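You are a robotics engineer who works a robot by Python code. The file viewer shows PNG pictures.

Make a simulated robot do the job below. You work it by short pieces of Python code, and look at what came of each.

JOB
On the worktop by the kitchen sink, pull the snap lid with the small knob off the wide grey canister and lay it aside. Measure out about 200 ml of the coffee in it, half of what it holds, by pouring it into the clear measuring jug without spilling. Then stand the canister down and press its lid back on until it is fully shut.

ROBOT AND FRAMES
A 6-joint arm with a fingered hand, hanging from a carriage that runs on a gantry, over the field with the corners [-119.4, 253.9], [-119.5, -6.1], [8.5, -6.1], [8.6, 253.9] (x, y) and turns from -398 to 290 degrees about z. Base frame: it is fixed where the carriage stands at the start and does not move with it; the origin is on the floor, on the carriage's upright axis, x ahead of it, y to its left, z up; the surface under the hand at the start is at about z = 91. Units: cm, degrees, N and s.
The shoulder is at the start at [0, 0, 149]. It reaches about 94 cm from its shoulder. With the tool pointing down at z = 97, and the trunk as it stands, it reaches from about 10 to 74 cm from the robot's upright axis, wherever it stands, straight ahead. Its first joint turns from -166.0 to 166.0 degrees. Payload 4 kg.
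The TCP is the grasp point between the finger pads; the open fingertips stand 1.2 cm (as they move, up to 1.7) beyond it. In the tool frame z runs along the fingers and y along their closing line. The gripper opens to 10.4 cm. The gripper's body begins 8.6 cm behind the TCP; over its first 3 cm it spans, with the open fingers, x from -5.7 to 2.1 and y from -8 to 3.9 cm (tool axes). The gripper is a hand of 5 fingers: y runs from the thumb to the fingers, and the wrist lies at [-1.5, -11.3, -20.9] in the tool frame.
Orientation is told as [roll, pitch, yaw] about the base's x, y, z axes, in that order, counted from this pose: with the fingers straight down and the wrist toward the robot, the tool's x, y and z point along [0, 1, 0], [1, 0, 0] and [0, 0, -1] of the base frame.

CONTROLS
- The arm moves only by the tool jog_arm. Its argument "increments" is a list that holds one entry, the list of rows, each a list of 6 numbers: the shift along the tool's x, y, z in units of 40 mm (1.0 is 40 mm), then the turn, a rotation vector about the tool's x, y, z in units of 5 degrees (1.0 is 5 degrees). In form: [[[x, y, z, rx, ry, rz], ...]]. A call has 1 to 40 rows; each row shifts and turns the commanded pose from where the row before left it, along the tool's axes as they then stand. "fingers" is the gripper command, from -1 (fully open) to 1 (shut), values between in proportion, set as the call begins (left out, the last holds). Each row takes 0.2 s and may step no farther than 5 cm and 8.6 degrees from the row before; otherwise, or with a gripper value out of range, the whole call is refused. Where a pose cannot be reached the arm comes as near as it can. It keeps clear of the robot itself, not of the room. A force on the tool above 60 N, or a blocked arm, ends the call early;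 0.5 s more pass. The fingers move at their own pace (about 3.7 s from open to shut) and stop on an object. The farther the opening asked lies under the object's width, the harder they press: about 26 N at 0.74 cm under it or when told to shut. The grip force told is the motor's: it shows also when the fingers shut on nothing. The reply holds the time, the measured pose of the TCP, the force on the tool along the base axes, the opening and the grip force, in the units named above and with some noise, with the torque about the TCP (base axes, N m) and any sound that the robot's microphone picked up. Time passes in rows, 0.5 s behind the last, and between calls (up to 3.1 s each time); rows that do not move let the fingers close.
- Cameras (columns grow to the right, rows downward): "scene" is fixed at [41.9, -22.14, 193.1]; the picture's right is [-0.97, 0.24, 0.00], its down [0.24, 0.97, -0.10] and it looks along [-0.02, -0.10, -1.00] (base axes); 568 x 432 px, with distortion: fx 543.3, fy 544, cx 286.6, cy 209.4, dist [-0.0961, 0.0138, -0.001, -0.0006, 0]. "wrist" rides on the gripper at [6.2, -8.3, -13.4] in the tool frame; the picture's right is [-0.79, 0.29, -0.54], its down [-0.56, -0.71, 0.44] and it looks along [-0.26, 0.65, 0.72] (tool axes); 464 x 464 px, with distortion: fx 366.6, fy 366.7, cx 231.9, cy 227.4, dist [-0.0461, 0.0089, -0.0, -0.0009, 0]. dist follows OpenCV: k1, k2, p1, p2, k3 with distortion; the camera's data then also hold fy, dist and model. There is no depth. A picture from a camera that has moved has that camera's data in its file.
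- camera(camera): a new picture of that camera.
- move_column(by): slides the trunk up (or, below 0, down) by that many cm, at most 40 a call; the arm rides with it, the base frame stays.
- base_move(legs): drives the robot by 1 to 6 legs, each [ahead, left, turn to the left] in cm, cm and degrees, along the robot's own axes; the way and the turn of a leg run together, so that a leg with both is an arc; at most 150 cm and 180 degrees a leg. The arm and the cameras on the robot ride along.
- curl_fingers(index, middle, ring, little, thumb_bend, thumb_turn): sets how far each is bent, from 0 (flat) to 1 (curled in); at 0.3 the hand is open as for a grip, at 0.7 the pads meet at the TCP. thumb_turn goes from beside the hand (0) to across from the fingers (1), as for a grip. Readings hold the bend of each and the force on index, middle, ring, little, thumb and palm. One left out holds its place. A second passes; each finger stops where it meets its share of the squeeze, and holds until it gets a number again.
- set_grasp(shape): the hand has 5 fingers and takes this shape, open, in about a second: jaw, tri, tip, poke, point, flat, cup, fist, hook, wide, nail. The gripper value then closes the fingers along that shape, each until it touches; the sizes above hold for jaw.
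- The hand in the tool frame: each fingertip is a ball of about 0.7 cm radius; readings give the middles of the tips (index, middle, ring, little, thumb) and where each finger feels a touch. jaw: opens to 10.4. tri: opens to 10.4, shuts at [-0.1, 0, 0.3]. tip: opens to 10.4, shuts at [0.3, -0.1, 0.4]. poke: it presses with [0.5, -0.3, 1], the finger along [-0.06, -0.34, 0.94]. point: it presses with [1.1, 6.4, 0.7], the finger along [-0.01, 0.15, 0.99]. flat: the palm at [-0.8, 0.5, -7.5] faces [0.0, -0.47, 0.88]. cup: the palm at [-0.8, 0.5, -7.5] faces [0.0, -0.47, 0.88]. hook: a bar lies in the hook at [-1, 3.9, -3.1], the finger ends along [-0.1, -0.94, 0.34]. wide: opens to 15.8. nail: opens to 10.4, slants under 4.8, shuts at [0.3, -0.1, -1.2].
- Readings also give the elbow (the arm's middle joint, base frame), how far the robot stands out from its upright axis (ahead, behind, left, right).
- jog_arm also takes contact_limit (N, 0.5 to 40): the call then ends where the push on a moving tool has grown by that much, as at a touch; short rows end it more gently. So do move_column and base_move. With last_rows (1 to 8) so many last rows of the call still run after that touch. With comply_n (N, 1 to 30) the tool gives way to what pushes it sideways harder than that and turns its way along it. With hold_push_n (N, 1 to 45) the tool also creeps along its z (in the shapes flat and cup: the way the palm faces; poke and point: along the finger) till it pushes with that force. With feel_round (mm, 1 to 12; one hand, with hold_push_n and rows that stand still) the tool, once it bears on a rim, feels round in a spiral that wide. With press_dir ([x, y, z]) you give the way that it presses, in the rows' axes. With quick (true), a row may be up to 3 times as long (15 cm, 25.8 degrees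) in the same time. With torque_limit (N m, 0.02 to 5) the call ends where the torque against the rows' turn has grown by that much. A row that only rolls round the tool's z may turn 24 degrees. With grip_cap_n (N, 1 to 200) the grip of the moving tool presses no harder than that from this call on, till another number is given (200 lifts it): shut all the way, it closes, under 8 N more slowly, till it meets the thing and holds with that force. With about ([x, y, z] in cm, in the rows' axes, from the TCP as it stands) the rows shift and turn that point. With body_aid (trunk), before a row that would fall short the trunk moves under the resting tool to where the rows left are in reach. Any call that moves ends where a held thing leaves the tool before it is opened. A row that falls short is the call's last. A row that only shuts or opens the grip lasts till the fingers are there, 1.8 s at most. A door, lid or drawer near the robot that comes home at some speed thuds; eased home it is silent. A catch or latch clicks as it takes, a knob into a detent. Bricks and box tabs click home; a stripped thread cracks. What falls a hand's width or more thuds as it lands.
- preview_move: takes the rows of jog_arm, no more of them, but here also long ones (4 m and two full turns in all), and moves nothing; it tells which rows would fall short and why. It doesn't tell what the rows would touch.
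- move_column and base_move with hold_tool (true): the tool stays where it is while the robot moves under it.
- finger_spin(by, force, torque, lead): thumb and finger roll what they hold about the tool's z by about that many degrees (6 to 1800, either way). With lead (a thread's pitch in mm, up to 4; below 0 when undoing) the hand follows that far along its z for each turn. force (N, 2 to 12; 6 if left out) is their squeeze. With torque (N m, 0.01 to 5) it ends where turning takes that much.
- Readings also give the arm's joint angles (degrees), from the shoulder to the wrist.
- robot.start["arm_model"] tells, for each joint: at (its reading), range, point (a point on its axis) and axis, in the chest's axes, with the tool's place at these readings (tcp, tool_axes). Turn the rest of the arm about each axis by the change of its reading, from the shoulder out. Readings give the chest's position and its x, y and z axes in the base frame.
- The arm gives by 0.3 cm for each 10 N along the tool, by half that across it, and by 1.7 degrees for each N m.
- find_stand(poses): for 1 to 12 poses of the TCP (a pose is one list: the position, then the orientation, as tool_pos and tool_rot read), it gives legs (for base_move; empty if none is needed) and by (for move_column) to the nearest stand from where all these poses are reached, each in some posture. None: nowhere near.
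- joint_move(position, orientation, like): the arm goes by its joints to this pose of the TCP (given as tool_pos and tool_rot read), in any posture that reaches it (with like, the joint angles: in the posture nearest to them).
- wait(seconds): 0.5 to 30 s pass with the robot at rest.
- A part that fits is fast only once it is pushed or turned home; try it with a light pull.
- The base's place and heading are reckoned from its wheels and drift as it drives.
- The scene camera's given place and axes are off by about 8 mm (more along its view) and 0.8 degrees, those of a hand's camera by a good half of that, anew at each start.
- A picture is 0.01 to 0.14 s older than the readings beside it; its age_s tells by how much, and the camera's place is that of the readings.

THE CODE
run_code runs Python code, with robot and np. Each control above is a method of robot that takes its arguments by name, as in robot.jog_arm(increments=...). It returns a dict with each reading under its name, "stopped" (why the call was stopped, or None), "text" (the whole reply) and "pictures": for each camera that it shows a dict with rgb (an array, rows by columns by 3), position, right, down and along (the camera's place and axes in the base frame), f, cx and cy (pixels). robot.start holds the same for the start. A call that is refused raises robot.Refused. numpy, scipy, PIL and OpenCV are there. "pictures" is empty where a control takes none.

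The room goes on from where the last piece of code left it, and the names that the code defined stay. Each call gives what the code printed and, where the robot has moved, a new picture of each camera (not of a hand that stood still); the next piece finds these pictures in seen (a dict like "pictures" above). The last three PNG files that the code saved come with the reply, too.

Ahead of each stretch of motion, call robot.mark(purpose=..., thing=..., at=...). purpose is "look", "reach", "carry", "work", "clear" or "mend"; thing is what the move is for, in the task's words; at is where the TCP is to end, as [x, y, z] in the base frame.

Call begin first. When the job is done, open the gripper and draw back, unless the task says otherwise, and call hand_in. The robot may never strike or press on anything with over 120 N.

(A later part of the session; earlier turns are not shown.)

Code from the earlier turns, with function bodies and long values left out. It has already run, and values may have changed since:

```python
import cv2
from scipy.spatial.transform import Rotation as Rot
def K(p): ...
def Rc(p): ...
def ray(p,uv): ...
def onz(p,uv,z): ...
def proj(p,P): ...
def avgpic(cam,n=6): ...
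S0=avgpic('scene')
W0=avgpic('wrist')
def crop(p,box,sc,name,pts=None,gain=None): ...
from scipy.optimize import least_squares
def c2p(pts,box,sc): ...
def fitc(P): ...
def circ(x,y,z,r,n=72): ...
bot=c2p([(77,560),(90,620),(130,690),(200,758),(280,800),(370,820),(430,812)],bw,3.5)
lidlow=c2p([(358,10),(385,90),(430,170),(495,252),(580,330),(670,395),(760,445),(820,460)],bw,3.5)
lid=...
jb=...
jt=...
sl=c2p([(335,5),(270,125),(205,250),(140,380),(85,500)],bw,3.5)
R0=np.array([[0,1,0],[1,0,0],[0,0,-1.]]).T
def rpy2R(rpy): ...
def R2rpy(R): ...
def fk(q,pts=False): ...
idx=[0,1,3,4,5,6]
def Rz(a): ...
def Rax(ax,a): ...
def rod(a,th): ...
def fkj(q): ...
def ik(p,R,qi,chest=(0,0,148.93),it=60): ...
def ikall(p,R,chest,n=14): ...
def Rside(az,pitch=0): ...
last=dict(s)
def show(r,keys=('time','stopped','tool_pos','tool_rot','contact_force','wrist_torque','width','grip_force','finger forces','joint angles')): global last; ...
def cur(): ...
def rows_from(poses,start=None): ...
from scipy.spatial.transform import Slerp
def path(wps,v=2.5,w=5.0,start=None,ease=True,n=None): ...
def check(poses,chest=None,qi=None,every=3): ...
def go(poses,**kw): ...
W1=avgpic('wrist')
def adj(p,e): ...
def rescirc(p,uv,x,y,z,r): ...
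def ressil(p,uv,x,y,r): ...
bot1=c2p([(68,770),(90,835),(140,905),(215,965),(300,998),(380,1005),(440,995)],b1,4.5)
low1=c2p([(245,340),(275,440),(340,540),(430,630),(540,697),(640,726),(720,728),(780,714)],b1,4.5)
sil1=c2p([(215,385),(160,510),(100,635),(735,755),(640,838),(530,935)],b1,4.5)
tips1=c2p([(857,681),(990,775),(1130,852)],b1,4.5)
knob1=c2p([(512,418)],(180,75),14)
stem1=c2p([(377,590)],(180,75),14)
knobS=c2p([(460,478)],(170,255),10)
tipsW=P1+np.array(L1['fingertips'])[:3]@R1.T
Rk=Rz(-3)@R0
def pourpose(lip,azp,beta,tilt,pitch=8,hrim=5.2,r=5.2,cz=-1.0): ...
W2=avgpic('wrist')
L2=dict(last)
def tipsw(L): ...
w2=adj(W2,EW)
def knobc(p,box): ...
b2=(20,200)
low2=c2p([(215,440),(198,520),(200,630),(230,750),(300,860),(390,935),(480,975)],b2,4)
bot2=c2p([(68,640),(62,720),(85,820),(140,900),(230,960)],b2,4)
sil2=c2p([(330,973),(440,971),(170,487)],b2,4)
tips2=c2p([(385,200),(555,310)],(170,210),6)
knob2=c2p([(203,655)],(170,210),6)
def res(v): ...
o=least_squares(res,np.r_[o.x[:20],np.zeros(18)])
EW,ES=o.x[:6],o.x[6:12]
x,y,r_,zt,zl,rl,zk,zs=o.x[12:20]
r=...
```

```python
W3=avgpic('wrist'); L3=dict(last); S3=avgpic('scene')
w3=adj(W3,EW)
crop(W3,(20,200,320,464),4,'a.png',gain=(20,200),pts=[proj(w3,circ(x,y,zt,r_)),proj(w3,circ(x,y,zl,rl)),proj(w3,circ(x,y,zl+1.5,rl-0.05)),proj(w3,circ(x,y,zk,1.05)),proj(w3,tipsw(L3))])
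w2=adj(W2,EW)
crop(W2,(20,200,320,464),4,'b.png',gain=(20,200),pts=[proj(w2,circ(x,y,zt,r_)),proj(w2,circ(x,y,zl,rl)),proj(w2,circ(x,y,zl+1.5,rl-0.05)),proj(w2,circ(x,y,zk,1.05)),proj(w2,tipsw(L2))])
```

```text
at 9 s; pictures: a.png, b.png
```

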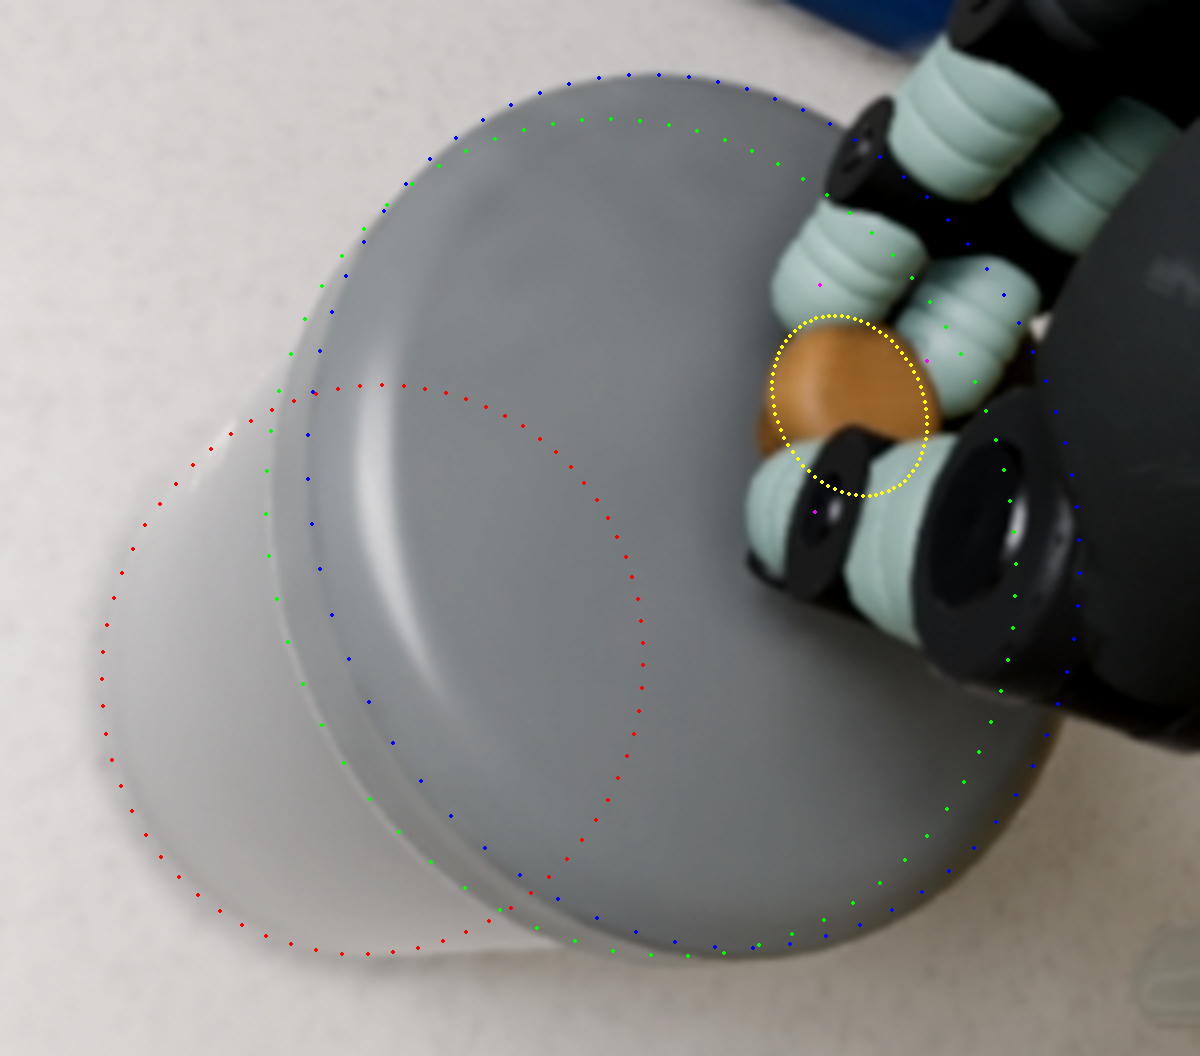

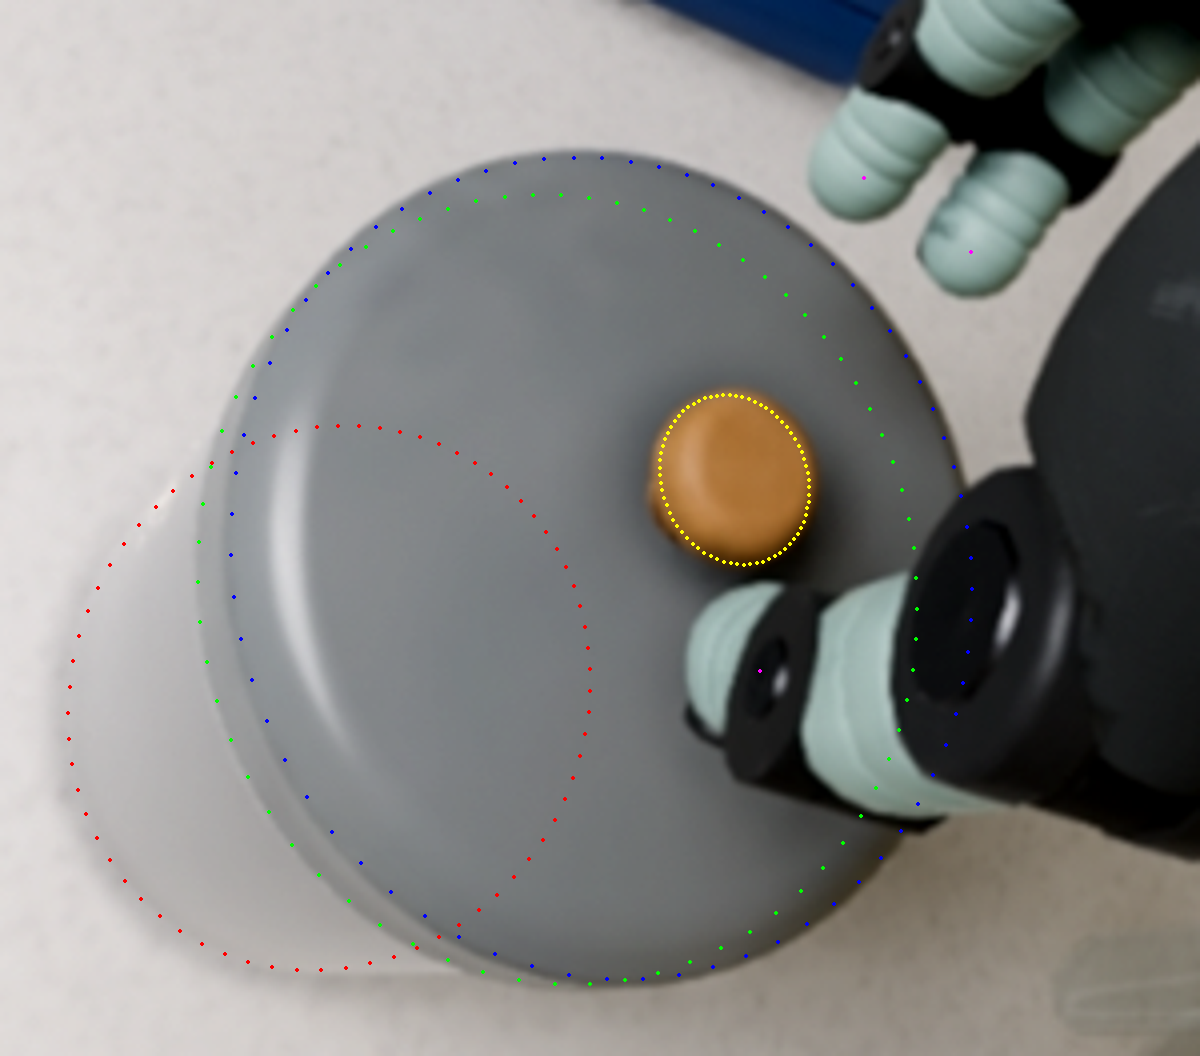

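```python
robot.mark(purpose='work',thing='snap lid',at=[53.14,-19.06,110.4])
r=robot.jog_arm(increments=[[[0,0,-d/4,0,0,0] for d in (0.15,0.25,0.35,0.45,0.6,0.7,0.6)]]); show(r)
```

```text
time: 10.8
tool_pos: [53.2, -19.05, 110.38]
tool_rot: [-0.1, -0.2, -2.9]
contact_force: [0.6, 1.5, -0.9]
wrist_torque: [0.02, -0.02, -0.02]
width: 1.05
grip_force: 26.0
shape: tri
bend: [0.66, 0.66, 1.0, 1.0, 0.64, 1.0]
finger forces: [11.3, 12.1, 0.0, 0.0, 22.8, 0.0]
fingertips: [[0.73, 1.19, 0.37], [-0.99, 1.2, 0.46], [-2.71, -0.38, -6.65], [-4.28, -0.71, -7.02], [-0.07, -1.35, 0.2]]
touch: [[0.33, 0.9, 0.5], [-0.74, 0.87, 0.5], -, -, [-0.1, -1.01, 0.37]]
joint angles: [34.3, 23.4, 0.0, 90.0, -63.4, -69.5, 35.8]
elbow: [15.29, -10.5, 123.48]
joints allow a turn about the tool's z of: [10.0, -20.0]
trunk travel left (down, up): [-59.6, 0.2]
robot x, y, heading: [0.37, -0.26, 0.5]
stands out: [58.3, 9.8, 9.8, 29.9]
chest position: [0.01, -0.01, 156.6]
chest axes: [[1.0, 0.0, 0.0001], [0.0, 1.0, 0.0], [-0.0001, 0.0, 1.0]]
at 11 s; pictures: scene, wrist
```

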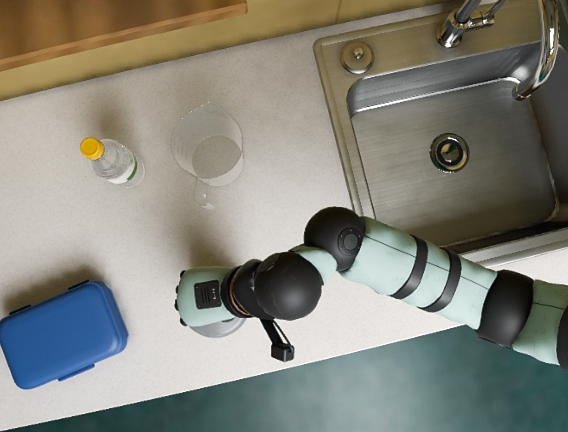

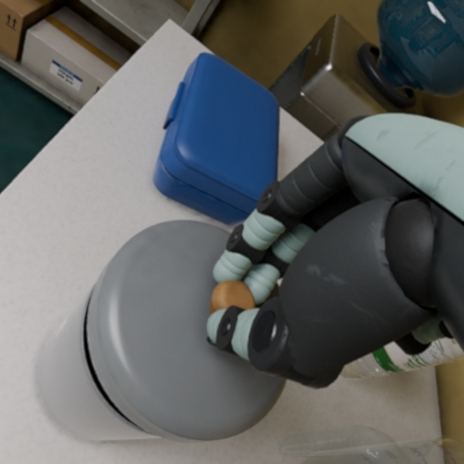

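```python
W4=avgpic('wrist'); L4=dict(last); S4=avgpic('scene')
w4=adj(W4,EW)
crop(W4,(20,200,320,464),4,'a.png',gain=(20,200),pts=[proj(w4,circ(x,y,zt,r_)),proj(w4,circ(x,y,zl+3.1,rl)),proj(w4,circ(x,y,105,r_))])
LS=np.array([36.0,-34.5]); Rl=Rz(-25)@R0
psL=path([((42,-27.3,109.6),Rz(-19)@R0),((37.0,-33.2,102),Rl),((LS[0],LS[1],96.3),Rl)],v=2.6)
check(psL,every=2)
print(robot.preview_move(increments=[rows_from(psL)])['text'])
```

```text
0 [ 52.2 -19.7 110.4] [ 36.  23.   0.  91. -65. -70.  37.] err 0.0 sv 5.0 dq 2.0
2 [ 49.3 -21.6 110.3] [ 39.  20.   0.  95. -70. -70.  43.] err 0.0 sv 4.6 dq 3.0
4 [ 45.9 -24.  110.1] [ 44.  18.   0.  99. -74. -71.  47.] err 0.0 sv 4.2 dq 2.0
6 [ 42.6 -26.7 109.7] [ 49.  16.   0. 102. -76. -71.  49.] err 0.0 sv 3.9 dq 2.0
8 [ 39.8 -29.7 108. ] [ 54.  13.   0. 102. -69. -70.  40.] err 0.0 sv 4.2 dq 7.0
10 [ 37.7 -32.3 104. ] [ 56.   9.   0.  97. -52. -66.  22.] err 0.0 sv 5.3 dq 9.0
12 [ 36.6 -33.7 100.4] [ 57.   8.   0.  92. -41. -61.  11.] err 0.0 sv 6.7 dq 5.0
14 [ 36.1 -34.4  97.4] [ 57.   7.   0.  87. -36. -56.   4.] err 0.0 sv 8.0 dq 3.0
15 [ 36.  -34.5  96.3] [ 57.   7.   0.  85. -34. -55.   2.] err 0.0 sv 8.5 dq 2.0
every row is in reach
fingertips at the last pose, as now bent (base frame): [[37.3, -34.4, 96.0], [36.6, -35.9, 96.0], [34.4, -36.8, 103.0], [33.5, -38.1, 103.5], [34.6, -34.0, 96.2]]
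at 11 s; pictures: scene, wrist, a.png
```

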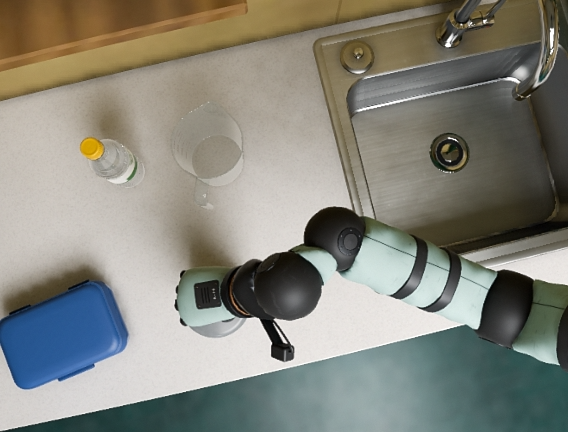

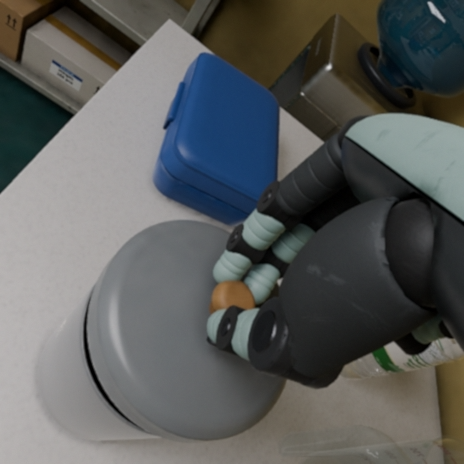

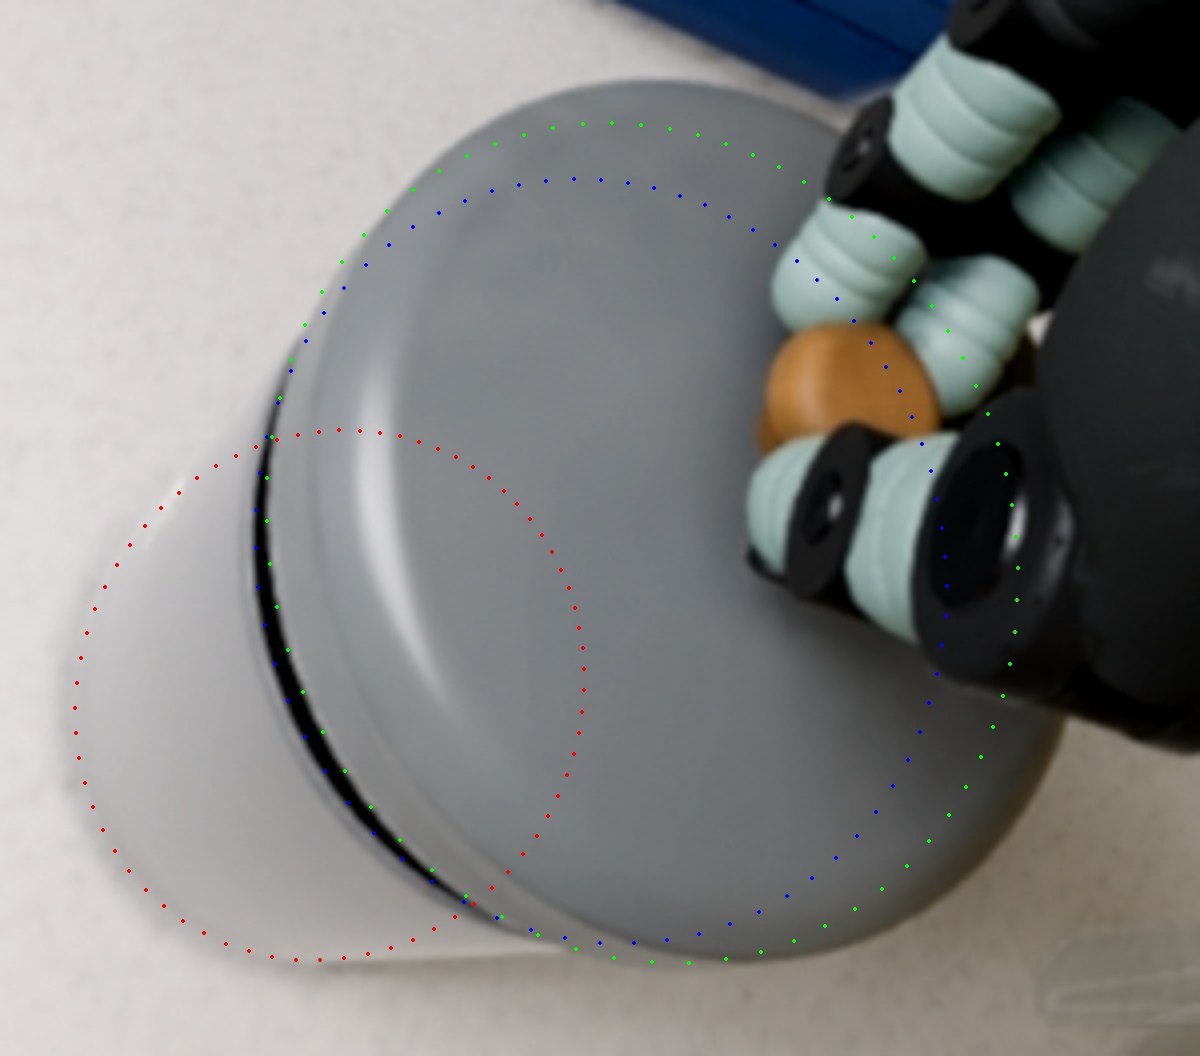

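```python
robot.mark(purpose='carry',thing='snap lid',at=[LS[0],LS[1],95.0])
r=go(psL)
if r['stopped'] is None:
    r=robot.jog_arm(increments=[[[0,0,d/4,0,0,0] for d in (0.4,0.3,0.2,0.15,0.15,0.15,0.15,0.15,0.15,0.15,0.15)]],contact_limit=3); show(r)
```

```text
time: 14.4
tool_pos: [35.86, -34.64, 96.4]
tool_rot: [-0.1, 0.4, -24.8]
contact_force: [-0.2, -1.1, -1.1]
wrist_torque: [0.0, 0.03, -0.03]
width: 1.05
grip_force: 25.7
shape: tri
bend: [0.66, 0.66, 1.0, 1.0, 0.64, 1.0]
finger forces: [11.3, 12.0, 0.0, 0.0, 22.8, 0.0]
fingertips: [[0.73, 1.19, 0.37], [-0.99, 1.2, 0.46], [-2.71, -0.38, -6.65], [-4.28, -0.71, -7.02], [-0.07, -1.35, 0.2]]
touch: [[0.46, 0.92, 0.54], [-0.81, 0.85, 0.55], -, -, [-0.14, -0.97, 0.4]]
joint angles: [57.6, 7.5, 0.0, 85.0, -34.6, -55.4, 2.1]
elbow: [4.57, -7.33, 119.74]
joints allow a turn about the tool's z of: [90.0, -70.0]
trunk travel left (down, up): [-59.6, 0.2]
robot x, y, heading: [0.37, -0.26, 0.5]
stands out: [40.5, 9.8, 9.8, 41.3]
chest position: [0.0, -0.01, 156.6]
chest axes: [[1.0, 0.0, 0.0], [0.0, 1.0, 0.0], [0.0, 0.0, 1.0]]
time: 16.3
tool_pos: [35.93, -34.63, 95.25]
tool_rot: [-0.3, 0.3, -24.8]
contact_force: [-0.3, -0.4, 1.0]
wrist_torque: [-0.02, -0.08, 0.03]
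width: 1.01
grip_force: 25.9
shape: tri
bend: [0.66, 0.67, 1.0, 1.0, 0.64, 1.0]
finger forces: [12.2, 11.0, 0.1, 0.0, 22.0, 0.1]
fingertips: [[0.73, 1.19, 0.37], [-0.99, 1.2, 0.46], [-2.71, -0.38, -6.65], [-4.28, -0.71, -7.02], [0.03, -1.48, 0.35]]
touch: [[0.57, 0.96, 0.52], [-0.73, 0.85, 0.54], -, -, [-0.08, -0.95, 0.43]]
joint angles: [57.2, 7.4, 0.0, 83.0, -32.6, -53.6, 0.1]
elbow: [4.41, -7.3, 119.91]
joints allow a turn about the tool's z of: [120.0, -70.0]
trunk travel left (down, up): [-59.6, 0.2]
robot x, y, heading: [0.37, -0.26, 0.5]
stands out: [40.5, 9.8, 9.8, 41.2]
chest position: [0.0, -0.01, 156.6]
chest axes: [[1.0, 0.0, 0.0], [0.0, 1.0, 0.0], [0.0, 0.0, 1.0]]
stopped in row 7: the force on the tool changed by as much as was asked; the commanded pose now lies on the row's line, as far along as the tool got
at 16 s; pictures: scene, wrist
```

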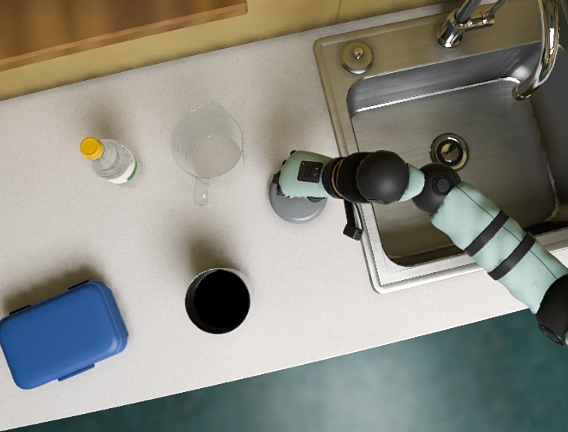

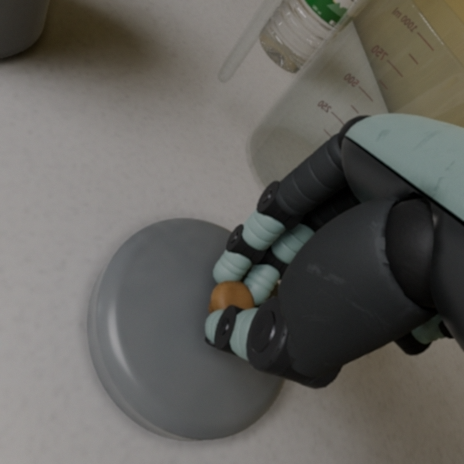

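```python
W5=avgpic('wrist',10); L5=dict(last); S5=avgpic('scene',12)
w5=adj(W5,EW); s0=adj(S0,ES)
print('jugbot',fitc(onz(s0,jb,91.3)))
for z in (105,106,107): print('jugtop',z,fitc(onz(s0,jt,z)))
crop(W5,(200,0,464,210),4.5,'a.png',gain=(30,160))
crop(S5,(170,255,270,345),10,'b.png',gain=(0,120))
crop(S5,(155,90,265,220),8,'c.png',gain=(110,220))
```

```text
jugbot [ 48.69 -44.12   4.93   0.07]
jugtop 105 [ 48.82 -44.44   5.94   0.07]
jugtop 106 [ 48.74 -44.19   5.88   0.07]
jugtop 107 [ 48.65 -43.93   5.81   0.07]
at 16 s; pictures: a.png, b.png, c.png
```

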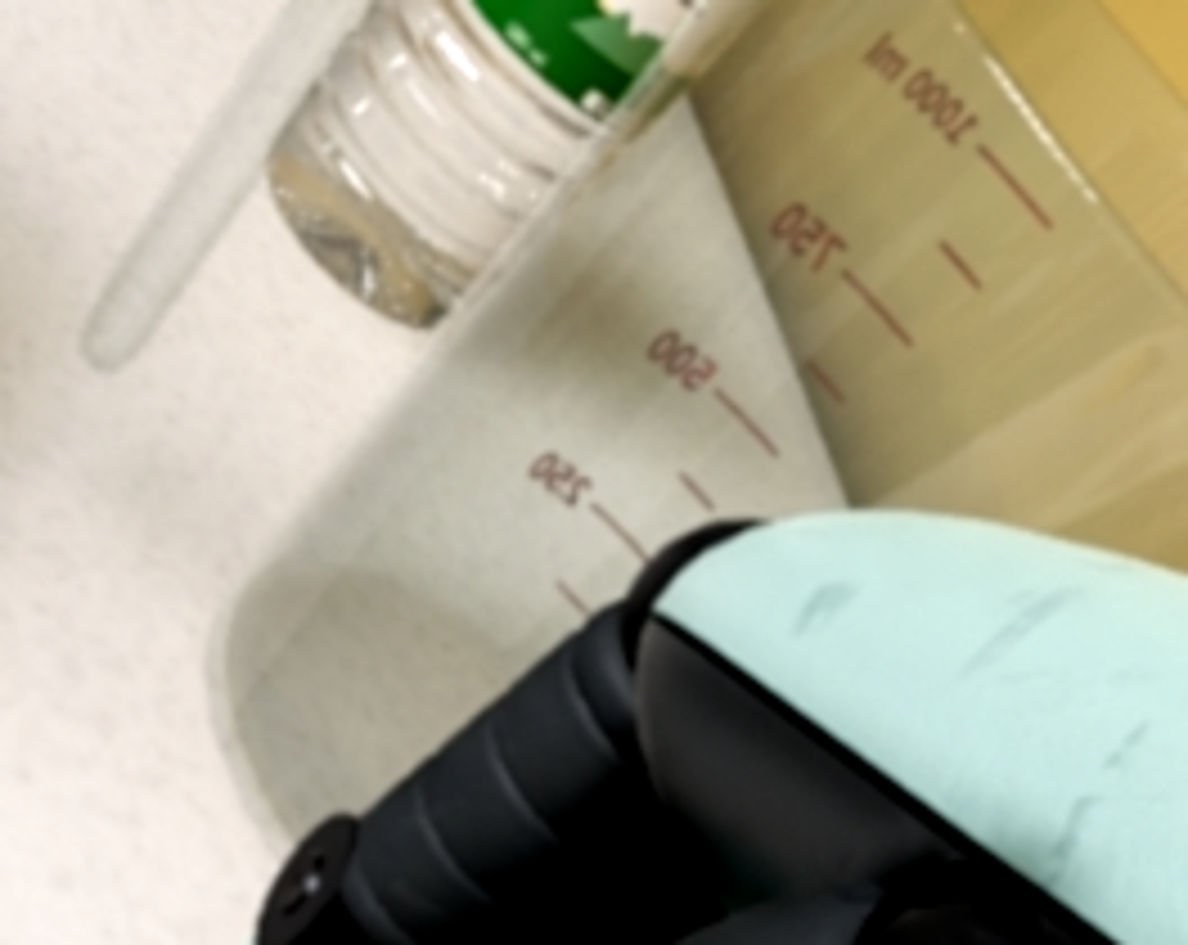

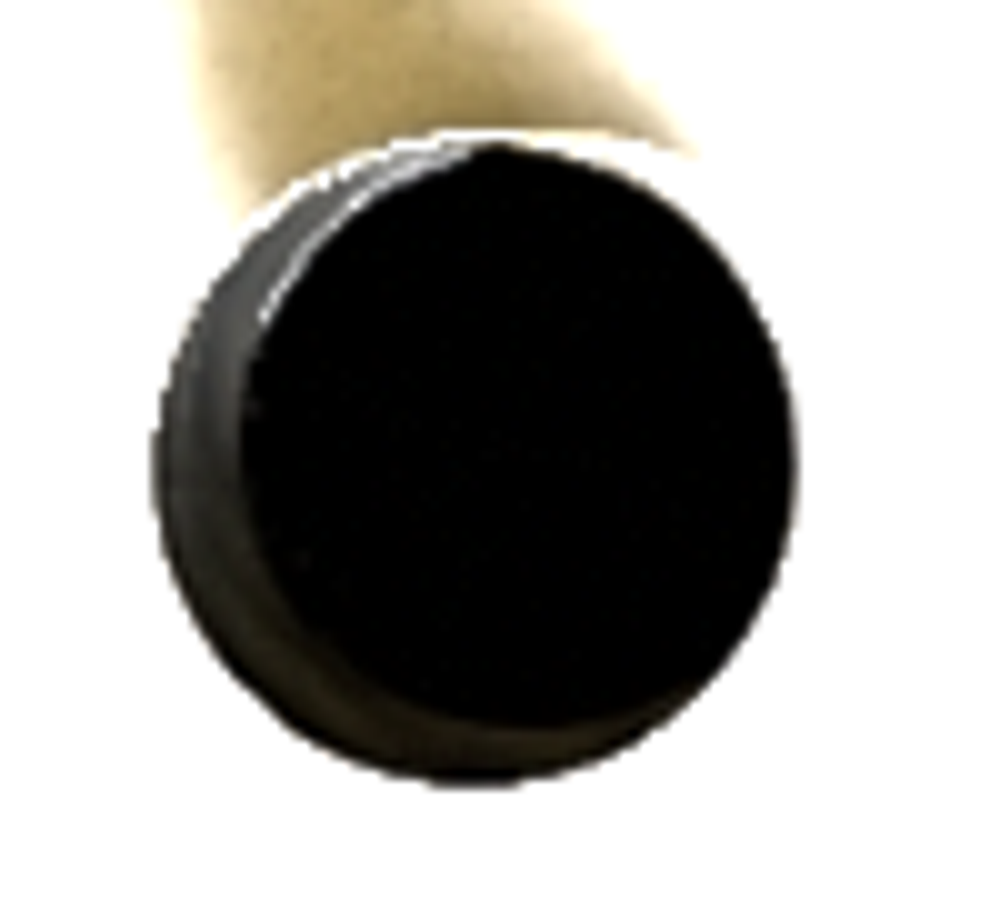

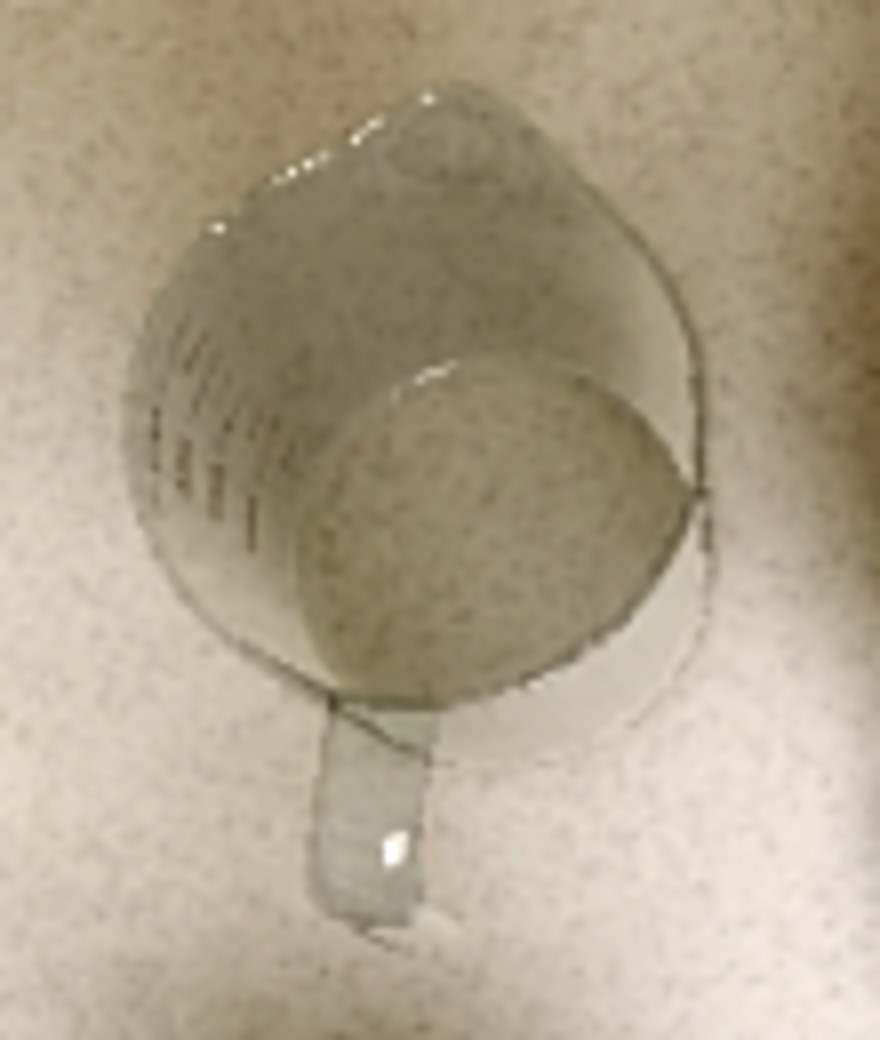

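```python
b5=(200,0)
jbot5=c2p([(212,640),(210,700),(230,760),(268,830)],b5,4.5)
jsil5=c2p([(290,520),(370,420),(460,303),(570,175),(690,22)],b5,4.5)
jrim5=c2p([(958,28),(995,68),(1090,198),(1180,305)],b5,4.5)
jsil1=c2p([(400,778),(700,778),(1000,778)],(290,290),6)
def rescone(p,uv,x,y,z0,r0,z1,r1):
    out=[]; t=np.linspace(5,60,1101)
    for d in ray(p,uv):
        P=p['position']+t[:,None]*d; f=np.hypot(P[:,0]-x,P[:,1]-y)-(r0+(r1-r0)*(P[:,2]-z0)/(z1-z0)); i=np.argmin(f); out.append(f[i]/t[i]*p['f'])
    return np.array(out)
def rj(v):
    jx,jy,r0,z1,r1=v[:5]; s_=adj(S5,ES+np.r_[v[5:7],0,0,0,0]); w1=adj(W1,EW)
    return np.r_[v[5:7]/0.25,rescirc(s_,jb,jx,jy,91.4,r0-0.08)/.5,rescirc(s_,jt,jx,jy,z1,r1)/.5,rescirc(w5,jbot5,jx,jy,91.4,r0)/2,rescone(w5,jsil5,jx,jy,91.3,r0,z1,r1),rescone(w1,jsil1,jx,jy,91.3,r0,z1,r1)/2,rescirc(w5,jrim5,jx,jy,z1,r1)/2]
oj=least_squares(rj,[48.7,-44.2,5,106,5.9,0,0]); print(oj.x,oj.fun)
jx,jy,jr0,jz1,jr1=oj.x[:5]
def onjug(p,uv,far=True,off=0):
    out=[]; t=np.linspace(3,120,11701)
    for d in ray(p,uv):
        P=p['position']+t[:,None]*d; f=np.hypot(P[:,0]-jx,P[:,1]-jy)-(off+jr0+(jr1-jr0)*(P[:,2]-91.3)/(jz1-91.3)); i=np.where(f<0)[0]; out.append(P[i[-1] if far else i[0]])
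    return np.array(out)
mk=c2p([(572,597),(622,535),(697,491),(747,422),(826,383),(878,307),(960,265),(1015,187)],b5,4.5)
MK=onjug(w5,mk); print(MK)
rr=np.hypot(MK[:,0]-jx,MK[:,1]-jy); print('inner r from marks',np.sqrt(750/np.pi/(MK[7,2]-MK[1,2])),rr[1:].mean())
crop(W5,(200,0,464,210),4.5,'a.png',gain=(30,160),pts=[proj(w5,circ(jx,jy,91.3,jr0)),proj(w5,circ(jx,jy,jz1,jr1))])
crop(S5,(170,255,270,345),10,'b.png',pts=[proj(s0,circ(x,y,104.7,r_)),proj(s0,circ(x,y,96.8,r_-.2))])
cs=c2p([(470,155),(380,195),(300,265),(250,360),(240,460),(270,570),(350,670),(450,718),(550,728),(650,705)],(170,255),10)
for z in (95,96,97,98): print(z,fitc(onz(s0,cs,z)))
rimi=c2p([(560,152),(680,215),(765,325),(797,465),(770,595),(700,695),(600,760),(480,785),(340,750),(220,650),(158,480)],(170,255),10)
print(fitc(onz(s0,rimi,104.7)))
```

```text
[ 49.21 -44.43   5.   105.7    5.88  -0.52  -0.12] [-2.06 -0.48 -1.75  0.28 -0.93 -0.09 -0.23 -0.57  0.29  2.46  1.72  0.69  0.45 -0.7   1.09  2.21  1.21 -0.65 -0.32 -0.97  0.79  0.62 -0.98 -0.58
 -1.24 -1.01 -0.08 -0.3  -0.02 -0.42 -0.71 -0.6  -0.35  0.51 -0.33  0.43 -0.74 -0.66 -0.5   0.9   0.08  0.3   0.04]
[[ 53.4  -47.37  93.39]
 [ 53.64 -47.19  94.96]
 [ 53.55 -47.5   96.54]
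 [ 53.82 -47.25  98.01]
 [ 53.67 -47.64  99.41]
 [ 53.97 -47.34 100.81]
 [ 53.83 -47.7  102.12]
 [ 54.1  -47.43 103.41]]
inner r from marks 5.314204181223657 5.485046751002173
95 [ 53.23 -18.94   5.1    0.03]
96 [ 53.11 -18.97   5.05   0.03]
97 [ 53.   -19.01   5.     0.03]
98 [ 52.88 -19.04   4.95   0.03]
[ 52.94 -19.12   5.08   0.02]
at 16 s; pictures: a.png, b.png
```

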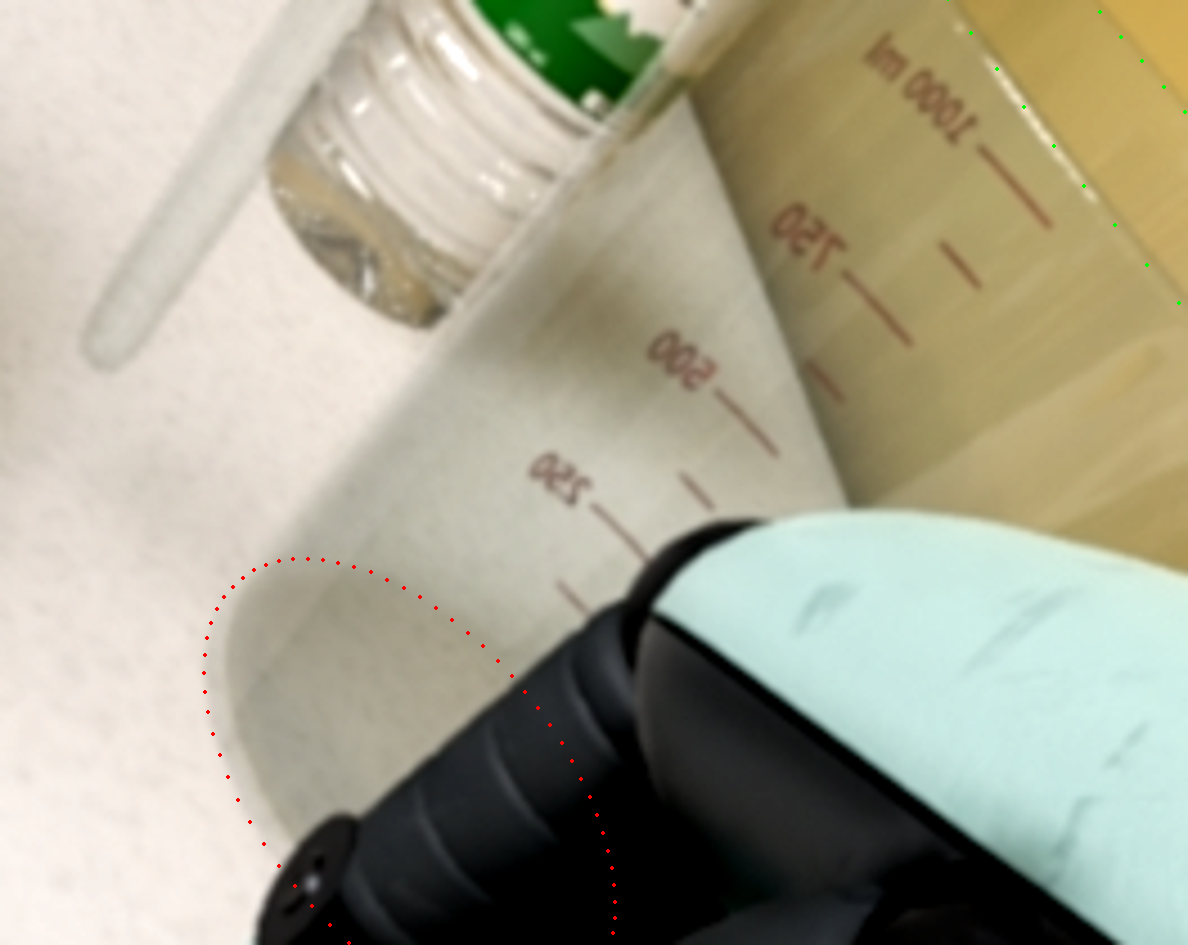

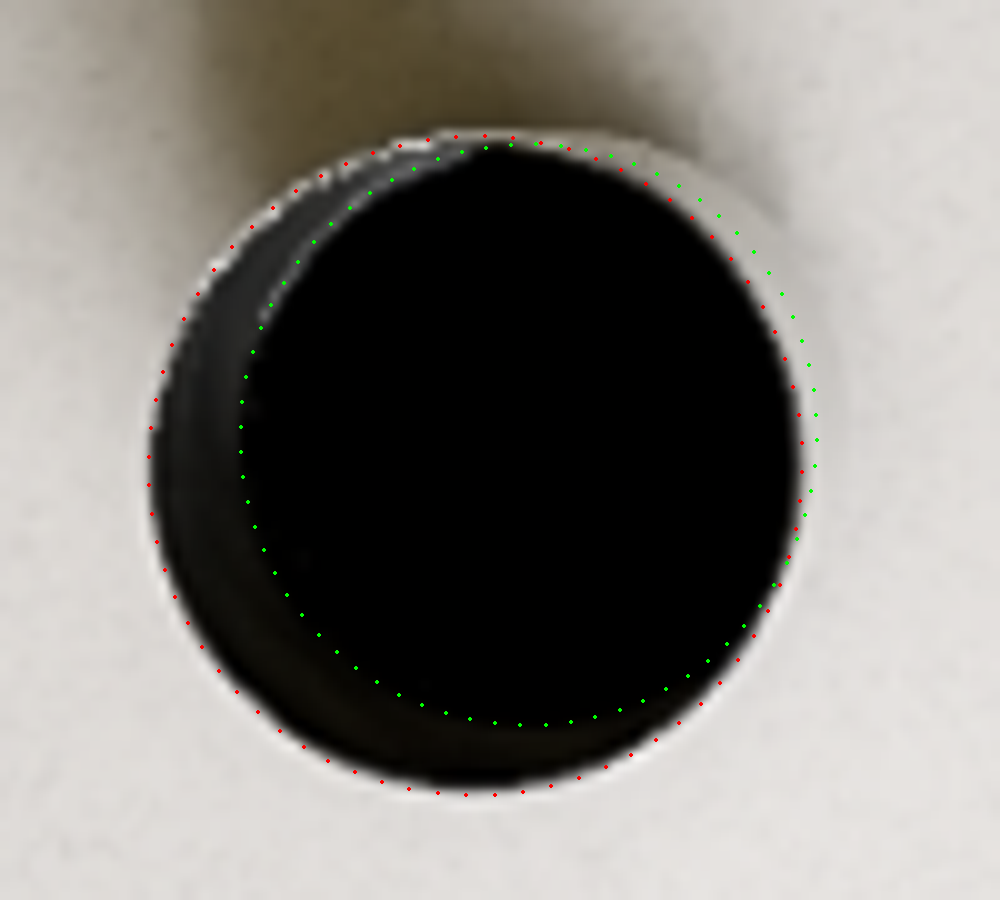

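```python
CX,CY=53.0,-19.1
def handpts(wide=True):
    P=[]
    f=[(8.9,-1.5),(8.0,-4),(6,-6.5),(3.5,-8.5),(0,-11),(-4,-13)] if wide else [(5.9,0.4),(6.5,-3),(5.5,-6),(3.5,-8.5),(0,-11),(-4,-13)]
    for xx in (1.4,-1,-3.2,-5.6):
        for (a,b) in f: P.append((xx,a,b,1.0))
    for (a,b,r) in ([(-8.4,-1.5,.9),(-7.5,-4,1.1),(-6,-7,1.6),(-4.5,-10,2)] if wide else [(-5.9,.3,.9),(-6,-3,1.1),(-5.5,-6,1.6),(-4.5,-10,2)]): P.append((0.3,a,b,r))
    P+= [(-1.5,-11.3,-20.9,4.2),(-1.5,-7.1,-15.3,3.5),(6.2,-8.8,-14,2.5)]
    return np.array(P)
def dcyl(P,cx,cy,r,ztop):
    a=np.hypot(P[:,0]-cx,P[:,1]-cy)-r; b=P[:,2]-ztop
    return np.where((a>0)&(b>0),np.hypot(a,b),np.maximum(a,b))
def clear(poses,wide=True,every=2,qi=None):
    H=handpts(wide); q=np.array(last['joint angles']) if qi is None else qi; ch=np.array(last['chest position'])
    for i,(p,R) in enumerate(poses):
        qn,e,sv=ik(p,R,q,ch); dq=np.abs(qn-q).max(); q=qn
        P=np.r_[p+H[:,:3]@R.T,fkj(q)[3][2:4]+ch]; rr=np.r_[H[:,3],5,4.2]
        if i%every==0 or i==len(poses)-1 or e>0.1:
            print(i,p.round(1),q[idx].round(0),'e%.1f sv%.1f dq%.0f'%(e,sv,dq),'tab %.1f can %.1f jug %.1f hdl %.1f lid %.1f knob %.1f'%((P[:,2]-rr).min()-91.3,(dcyl(P,CX,CY,5.2,104.7)-rr).min(),(dcyl(P,jx,jy,5.9,105.7)-rr).min(),(dcyl(P,52.3,-36.5,2.2,105.5)-rr).min(),(dcyl(P,35.85,-34.65,5.5,93.5)-rr).min(),(dcyl(P,35.85,-34.65,1.1,95.7)-rr).min()))
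    return q
AZ=15; PI=3
Rg=Rside(AZ,PI); zh=Rz(AZ)@np.array([1,0,0.])
Pg=np.array([CX,CY,99.7])+1.5*zh
p_,R_=cur()
psA=path([(p_+[0,0,3.5],R_),((38.5,-28,102.5),Slerp([0,1],Rot.from_matrix([R_,Rg]))(0.45).as_matrix()),(Pg-10*zh+[0,0,1.5],Rside(AZ,PI+6))],v=2.5,w=6.5)
q=clear(psA,wide=False)
psB=path([(Pg,Rg)],start=psA[-1],v=1.5)
clear(psB,qi=q)
```

```text
0 [ 35.9 -34.6  96.4] [ 57.   7.  85. -34. -55.   2.] e0.0 sv8.4 dq2 tab 3.7 can 13.8 jug 2.8 hdl 6.7 lid 1.6 knob 3.9
2 [ 35.9 -34.6  98.8] [ 58.   8.  89. -40. -59.   8.] e0.0 sv7.5 dq3 tab 6.1 can 13.8 jug 2.8 hdl 6.7 lid 4.0 knob 4.6
4 [ 36.1 -34.  100.2] [ 63.   8.  89. -51. -54.  21.] e0.0 sv8.6 dq7 tab 7.1 can 13.7 jug 3.3 hdl 7.0 lid 5.2 knob 5.4
6 [ 36.7 -32.3 101.4] [ 66.   6.  91. -57. -48.  33.] e0.0 sv9.8 dq5 tab 7.7 can 12.5 jug 4.1 hdl 7.0 lid 5.5 knob 5.6
8 [ 37.6 -30.  102.2] [ 67.   3.  92. -58. -40.  41.] e0.0 sv11.0 dq4 tab 7.9 can 10.7 jug 5.1 hdl 7.0 lid 5.7 knob 4.6
10 [ 38.6 -27.9 102.5] [ 67.  -0.  91. -56. -30.  47.] e0.0 sv11.8 dq5 tab 7.4 can 9.2 jug 6.1 hdl 7.2 lid 5.2 knob 4.0
12 [ 39.8 -26.1 102.5] [ 65.  -4.  89. -51. -21.  52.] e0.0 sv11.3 dq5 tab 6.6 can 8.0 jug 7.0 hdl 7.3 lid 4.4 knob 4.2
14 [ 41.2 -24.5 102.3] [ 61.  -6.  86. -44. -11.  58.] e0.0 sv10.3 dq5 tab 5.8 can 6.8 jug 7.9 hdl 7.4 lid 3.8 knob 4.1
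16 [ 42.6 -23.2 102. ] [ 55.  -8.  82. -36.  -1.  64.] e0.0 sv9.2 dq5 tab 4.9 can 5.5 jug 8.7 hdl 7.5 lid 3.9 knob 3.6
18 [ 43.8 -22.1 101.6] [ 48.  -8.  78. -27.   8.  71.] e0.0 sv8.2 dq4 tab 4.0 can 4.5 jug 9.6 hdl 7.7 lid 3.3 knob 4.2
20 [ 44.8 -21.3 101.2] [ 42.  -8.  75. -20.  14.  77.] e0.0 sv7.6 dq4 tab 3.3 can 3.6 jug 10.1 hdl 7.9 lid 2.6 knob 5.3
0 [ 45.5 -21.1 101.1] [ 40.  -7.  74. -18.  15.  78.] e0.0 sv7.6 dq2 tab 3.5 can 6.4 jug 7.7 hdl 5.5 lid 2.5 knob 5.1
2 [ 47.6 -20.5 100.8] [ 35.  -4.  69. -14.  18.  80.] e0.0 sv7.6 dq3 tab 3.1 can 4.8 jug 7.9 hdl 4.7 lid 3.4 knob 7.0
4 [ 50.3 -19.8 100.3] [30. -0. 63. -8. 22. 83.] e0.0 sv7.7 dq3 tab 2.6 can 3.3 jug 8.6 hdl 4.5 lid 5.2 knob 9.2
6 [ 52.8 -19.2 100. ] [26.  4. 56. -4. 27. 86.] e0.0 sv7.6 dq4 tab 2.2 can 2.3 jug 9.6 hdl 5.1 lid 7.2 knob 11.4
8 [ 54.4 -18.7  99.7] [23.  7. 50. -1. 30. 88.] e0.0 sv7.0 dq2 tab 1.9 can 1.3 jug 10.3 hdl 5.8 lid 8.6 knob 13.0
at 16 s; pictures: none, as the robot has not moved
```

```python
robot.mark(purpose='clear',thing='snap lid',at=[35.9,-34.6,98.8])
r=robot.jog_arm(increments=[[[0]*6]],fingers=0.3); show(r)
W6=avgpic('wrist'); L6=dict(last)
p_,R_=cur()
psA=path([(p_+[0,0,3.5],R_),((38.5,-28,102.5),Slerp([0,1],Rot.from_matrix([R_,Rg]))(0.45).as_matrix()),(Pg-9*zh+[0,0,1.3],Rside(AZ,PI+4))],v=2.5,w=6.5)
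print(robot.preview_move(increments=[rows_from(psA)])['text'])
robot.mark(purpose='reach',thing='wide grey canister',at=Pg.round(1).tolist())
r=go(psA,fingers=-1)
r=robot.set_grasp(shape='wide'); show(r)
```

```text
time: 17.9
tool_pos: [35.91, -34.62, 95.22]
tool_rot: [-0.3, 0.3, -24.8]
contact_force: [0.5, 0.4, -0.8]
mean force: [0.14, 0.03, 0.34]
wrist_torque: [-0.02, 0.0, -0.01]
width: 3.55
grip_force: 0.1
shape: tri
bend: [0.55, 0.56, 0.96, 0.97, 0.56, 1.0]
finger forces: [0.0, 0.0, 0.0, 0.0, 0.0, 0.0]
fingertips: [[0.75, 2.65, 0.43], [-1.06, 2.48, 0.4], [-2.56, -0.68, -5.57], [-4.25, -0.91, -6.38], [-0.02, -2.65, 0.33]]
joint angles: [57.2, 7.5, 0.0, 83.0, -32.5, -53.7, 0.1]
elbow: [4.66, -7.26, 119.62]
joints allow a turn about the tool's z of: [120.0, -70.0]
trunk travel left (down, up): [-59.6, 0.2]
robot x, y, heading: [0.37, -0.26, 0.5]
stands out: [41.4, 9.8, 9.8, 41.2]
chest position: [0.0, -0.01, 156.6]
chest axes: [[1.0, 0.0, 0.0], [0.0, 1.0, 0.0], [0.0, 0.0, 1.0]]
every row is in reach
fingertips at the last pose, as now bent (base frame): [[46.9, -23.4, 101.9], [46.6, -23.3, 100.1], [39.9, -21.8, 99.2], [39.0, -21.8, 97.7], [45.3, -18.3, 101.1]]
time: 22.5
tool_pos: [45.68, -21.01, 101.19]
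tool_rot: [83.2, 0.1, -75.2]
contact_force: [0.1, 0.2, 0.0]
wrist_torque: [-0.01, -0.03, 0.01]
width: 9.68
grip_force: 0.2
shape: tri
bend: [0.3, 0.3, 0.95, 0.97, 0.35, 0.98]
finger forces: [0.0, 0.0, 0.0, 0.1, 0.0, 0.0]
fingertips: [[1.16, 5.79, 0.24], [-0.99, 5.91, 0.28], [-2.56, -0.68, -5.57], [-4.23, -0.92, -6.13], [0.01, -5.92, 0.17]]
joint angles: [39.1, -6.4, 0.0, 72.2, -17.5, 17.5, 78.8]
elbow: [-0.4, 0.47, 118.68]
joints allow a turn about the tool's z of: [80.0, -20.0]
trunk travel left (down, up): [-59.6, 0.2]
robot x, y, heading: [0.37, -0.26, 0.5]
stands out: [48.6, 10.0, 10.0, 29.4]
chest position: [0.0, -0.01, 156.6]
chest axes: [[1.0, 0.0, 0.0001], [0.0, 1.0, 0.0], [-0.0001, 0.0, 1.0]]
time: 23.4
tool_pos: [45.66, -21.04, 101.21]
tool_rot: [83.1, 0.1, -75.2]
contact_force: [-0.5, -0.1, 0.2]
wrist_torque: [-0.01, 0.01, -0.01]
width: 15.43
grip_force: 0.0
shape: wide
bend: [0.12, 0.15, 0.18, 0.06, 0.0, 0.96]
finger forces: [0.0, 0.0, 0.0, 0.1, 0.0, 0.0]
fingertips: [[1.38, 8.39, -1.59], [-0.98, 8.49, -1.54], [-3.33, 7.73, -1.41], [-5.78, 7.09, -3.22], [0.11, -8.44, -1.4]]
joint angles: [39.1, -6.5, 0.0, 72.4, -17.4, 17.4, 78.8]
elbow: [-0.4, 0.47, 118.68]
trunk travel left (down, up): [-59.6, 0.2]
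robot x, y, heading: [0.37, -0.26, 0.5]
stands out: [47.4, 10.0, 10.0, 31.3]
chest position: [0.0, -0.01, 156.6]
chest axes: [[1.0, 0.0, 0.0], [0.0, 1.0, 0.0], [0.0, 0.0, 1.0]]
at 23 s; pictures: scene, wrist
```

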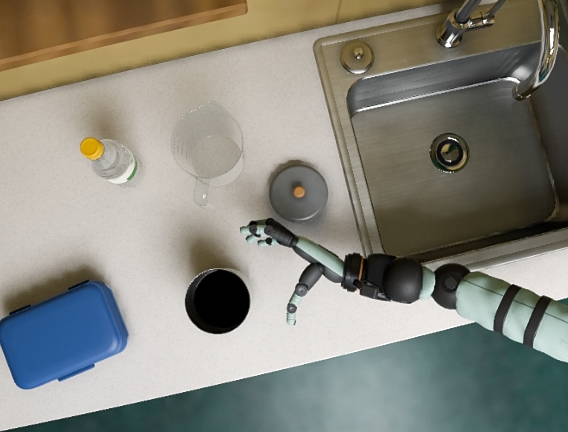

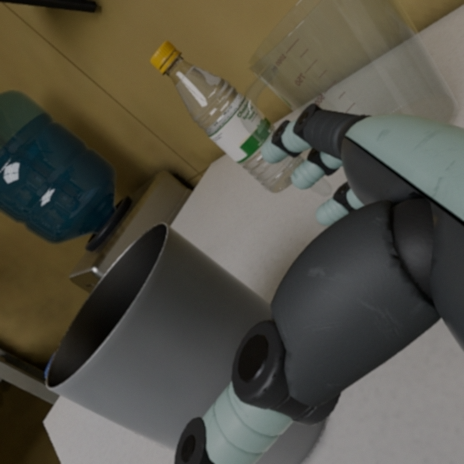

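```python
W7=avgpic('wrist',8); L7=dict(last); S7=avgpic('scene',12)
w7=adj(W7,EW)
crop(W7,(20,200,350,464),3.6,'a.png',gain=(0,170),pts=[proj(w7,circ(CX,CY,91.3,5.2)),proj(w7,circ(CX,CY,104.7,5.2))])
crop(W7,(230,0,464,200),4.5,'b.png',gain=(20,150),pts=[proj(w7,circ(jx,jy,91.3,jr0)),proj(w7,circ(jx,jy,jz1,jr1)),proj(w7,MK)])
p_,R_=cur(); c=p_+R_@[0,0,-1.5]
crop(S7,(170,190,420,350),4.5,'c.png',pts=[proj(s0,circ(c[0],c[1],101,5.2)),proj(s0,tipsw(L7))])
```

```text
at 23 s; pictures: a.png, b.png, c.png
```

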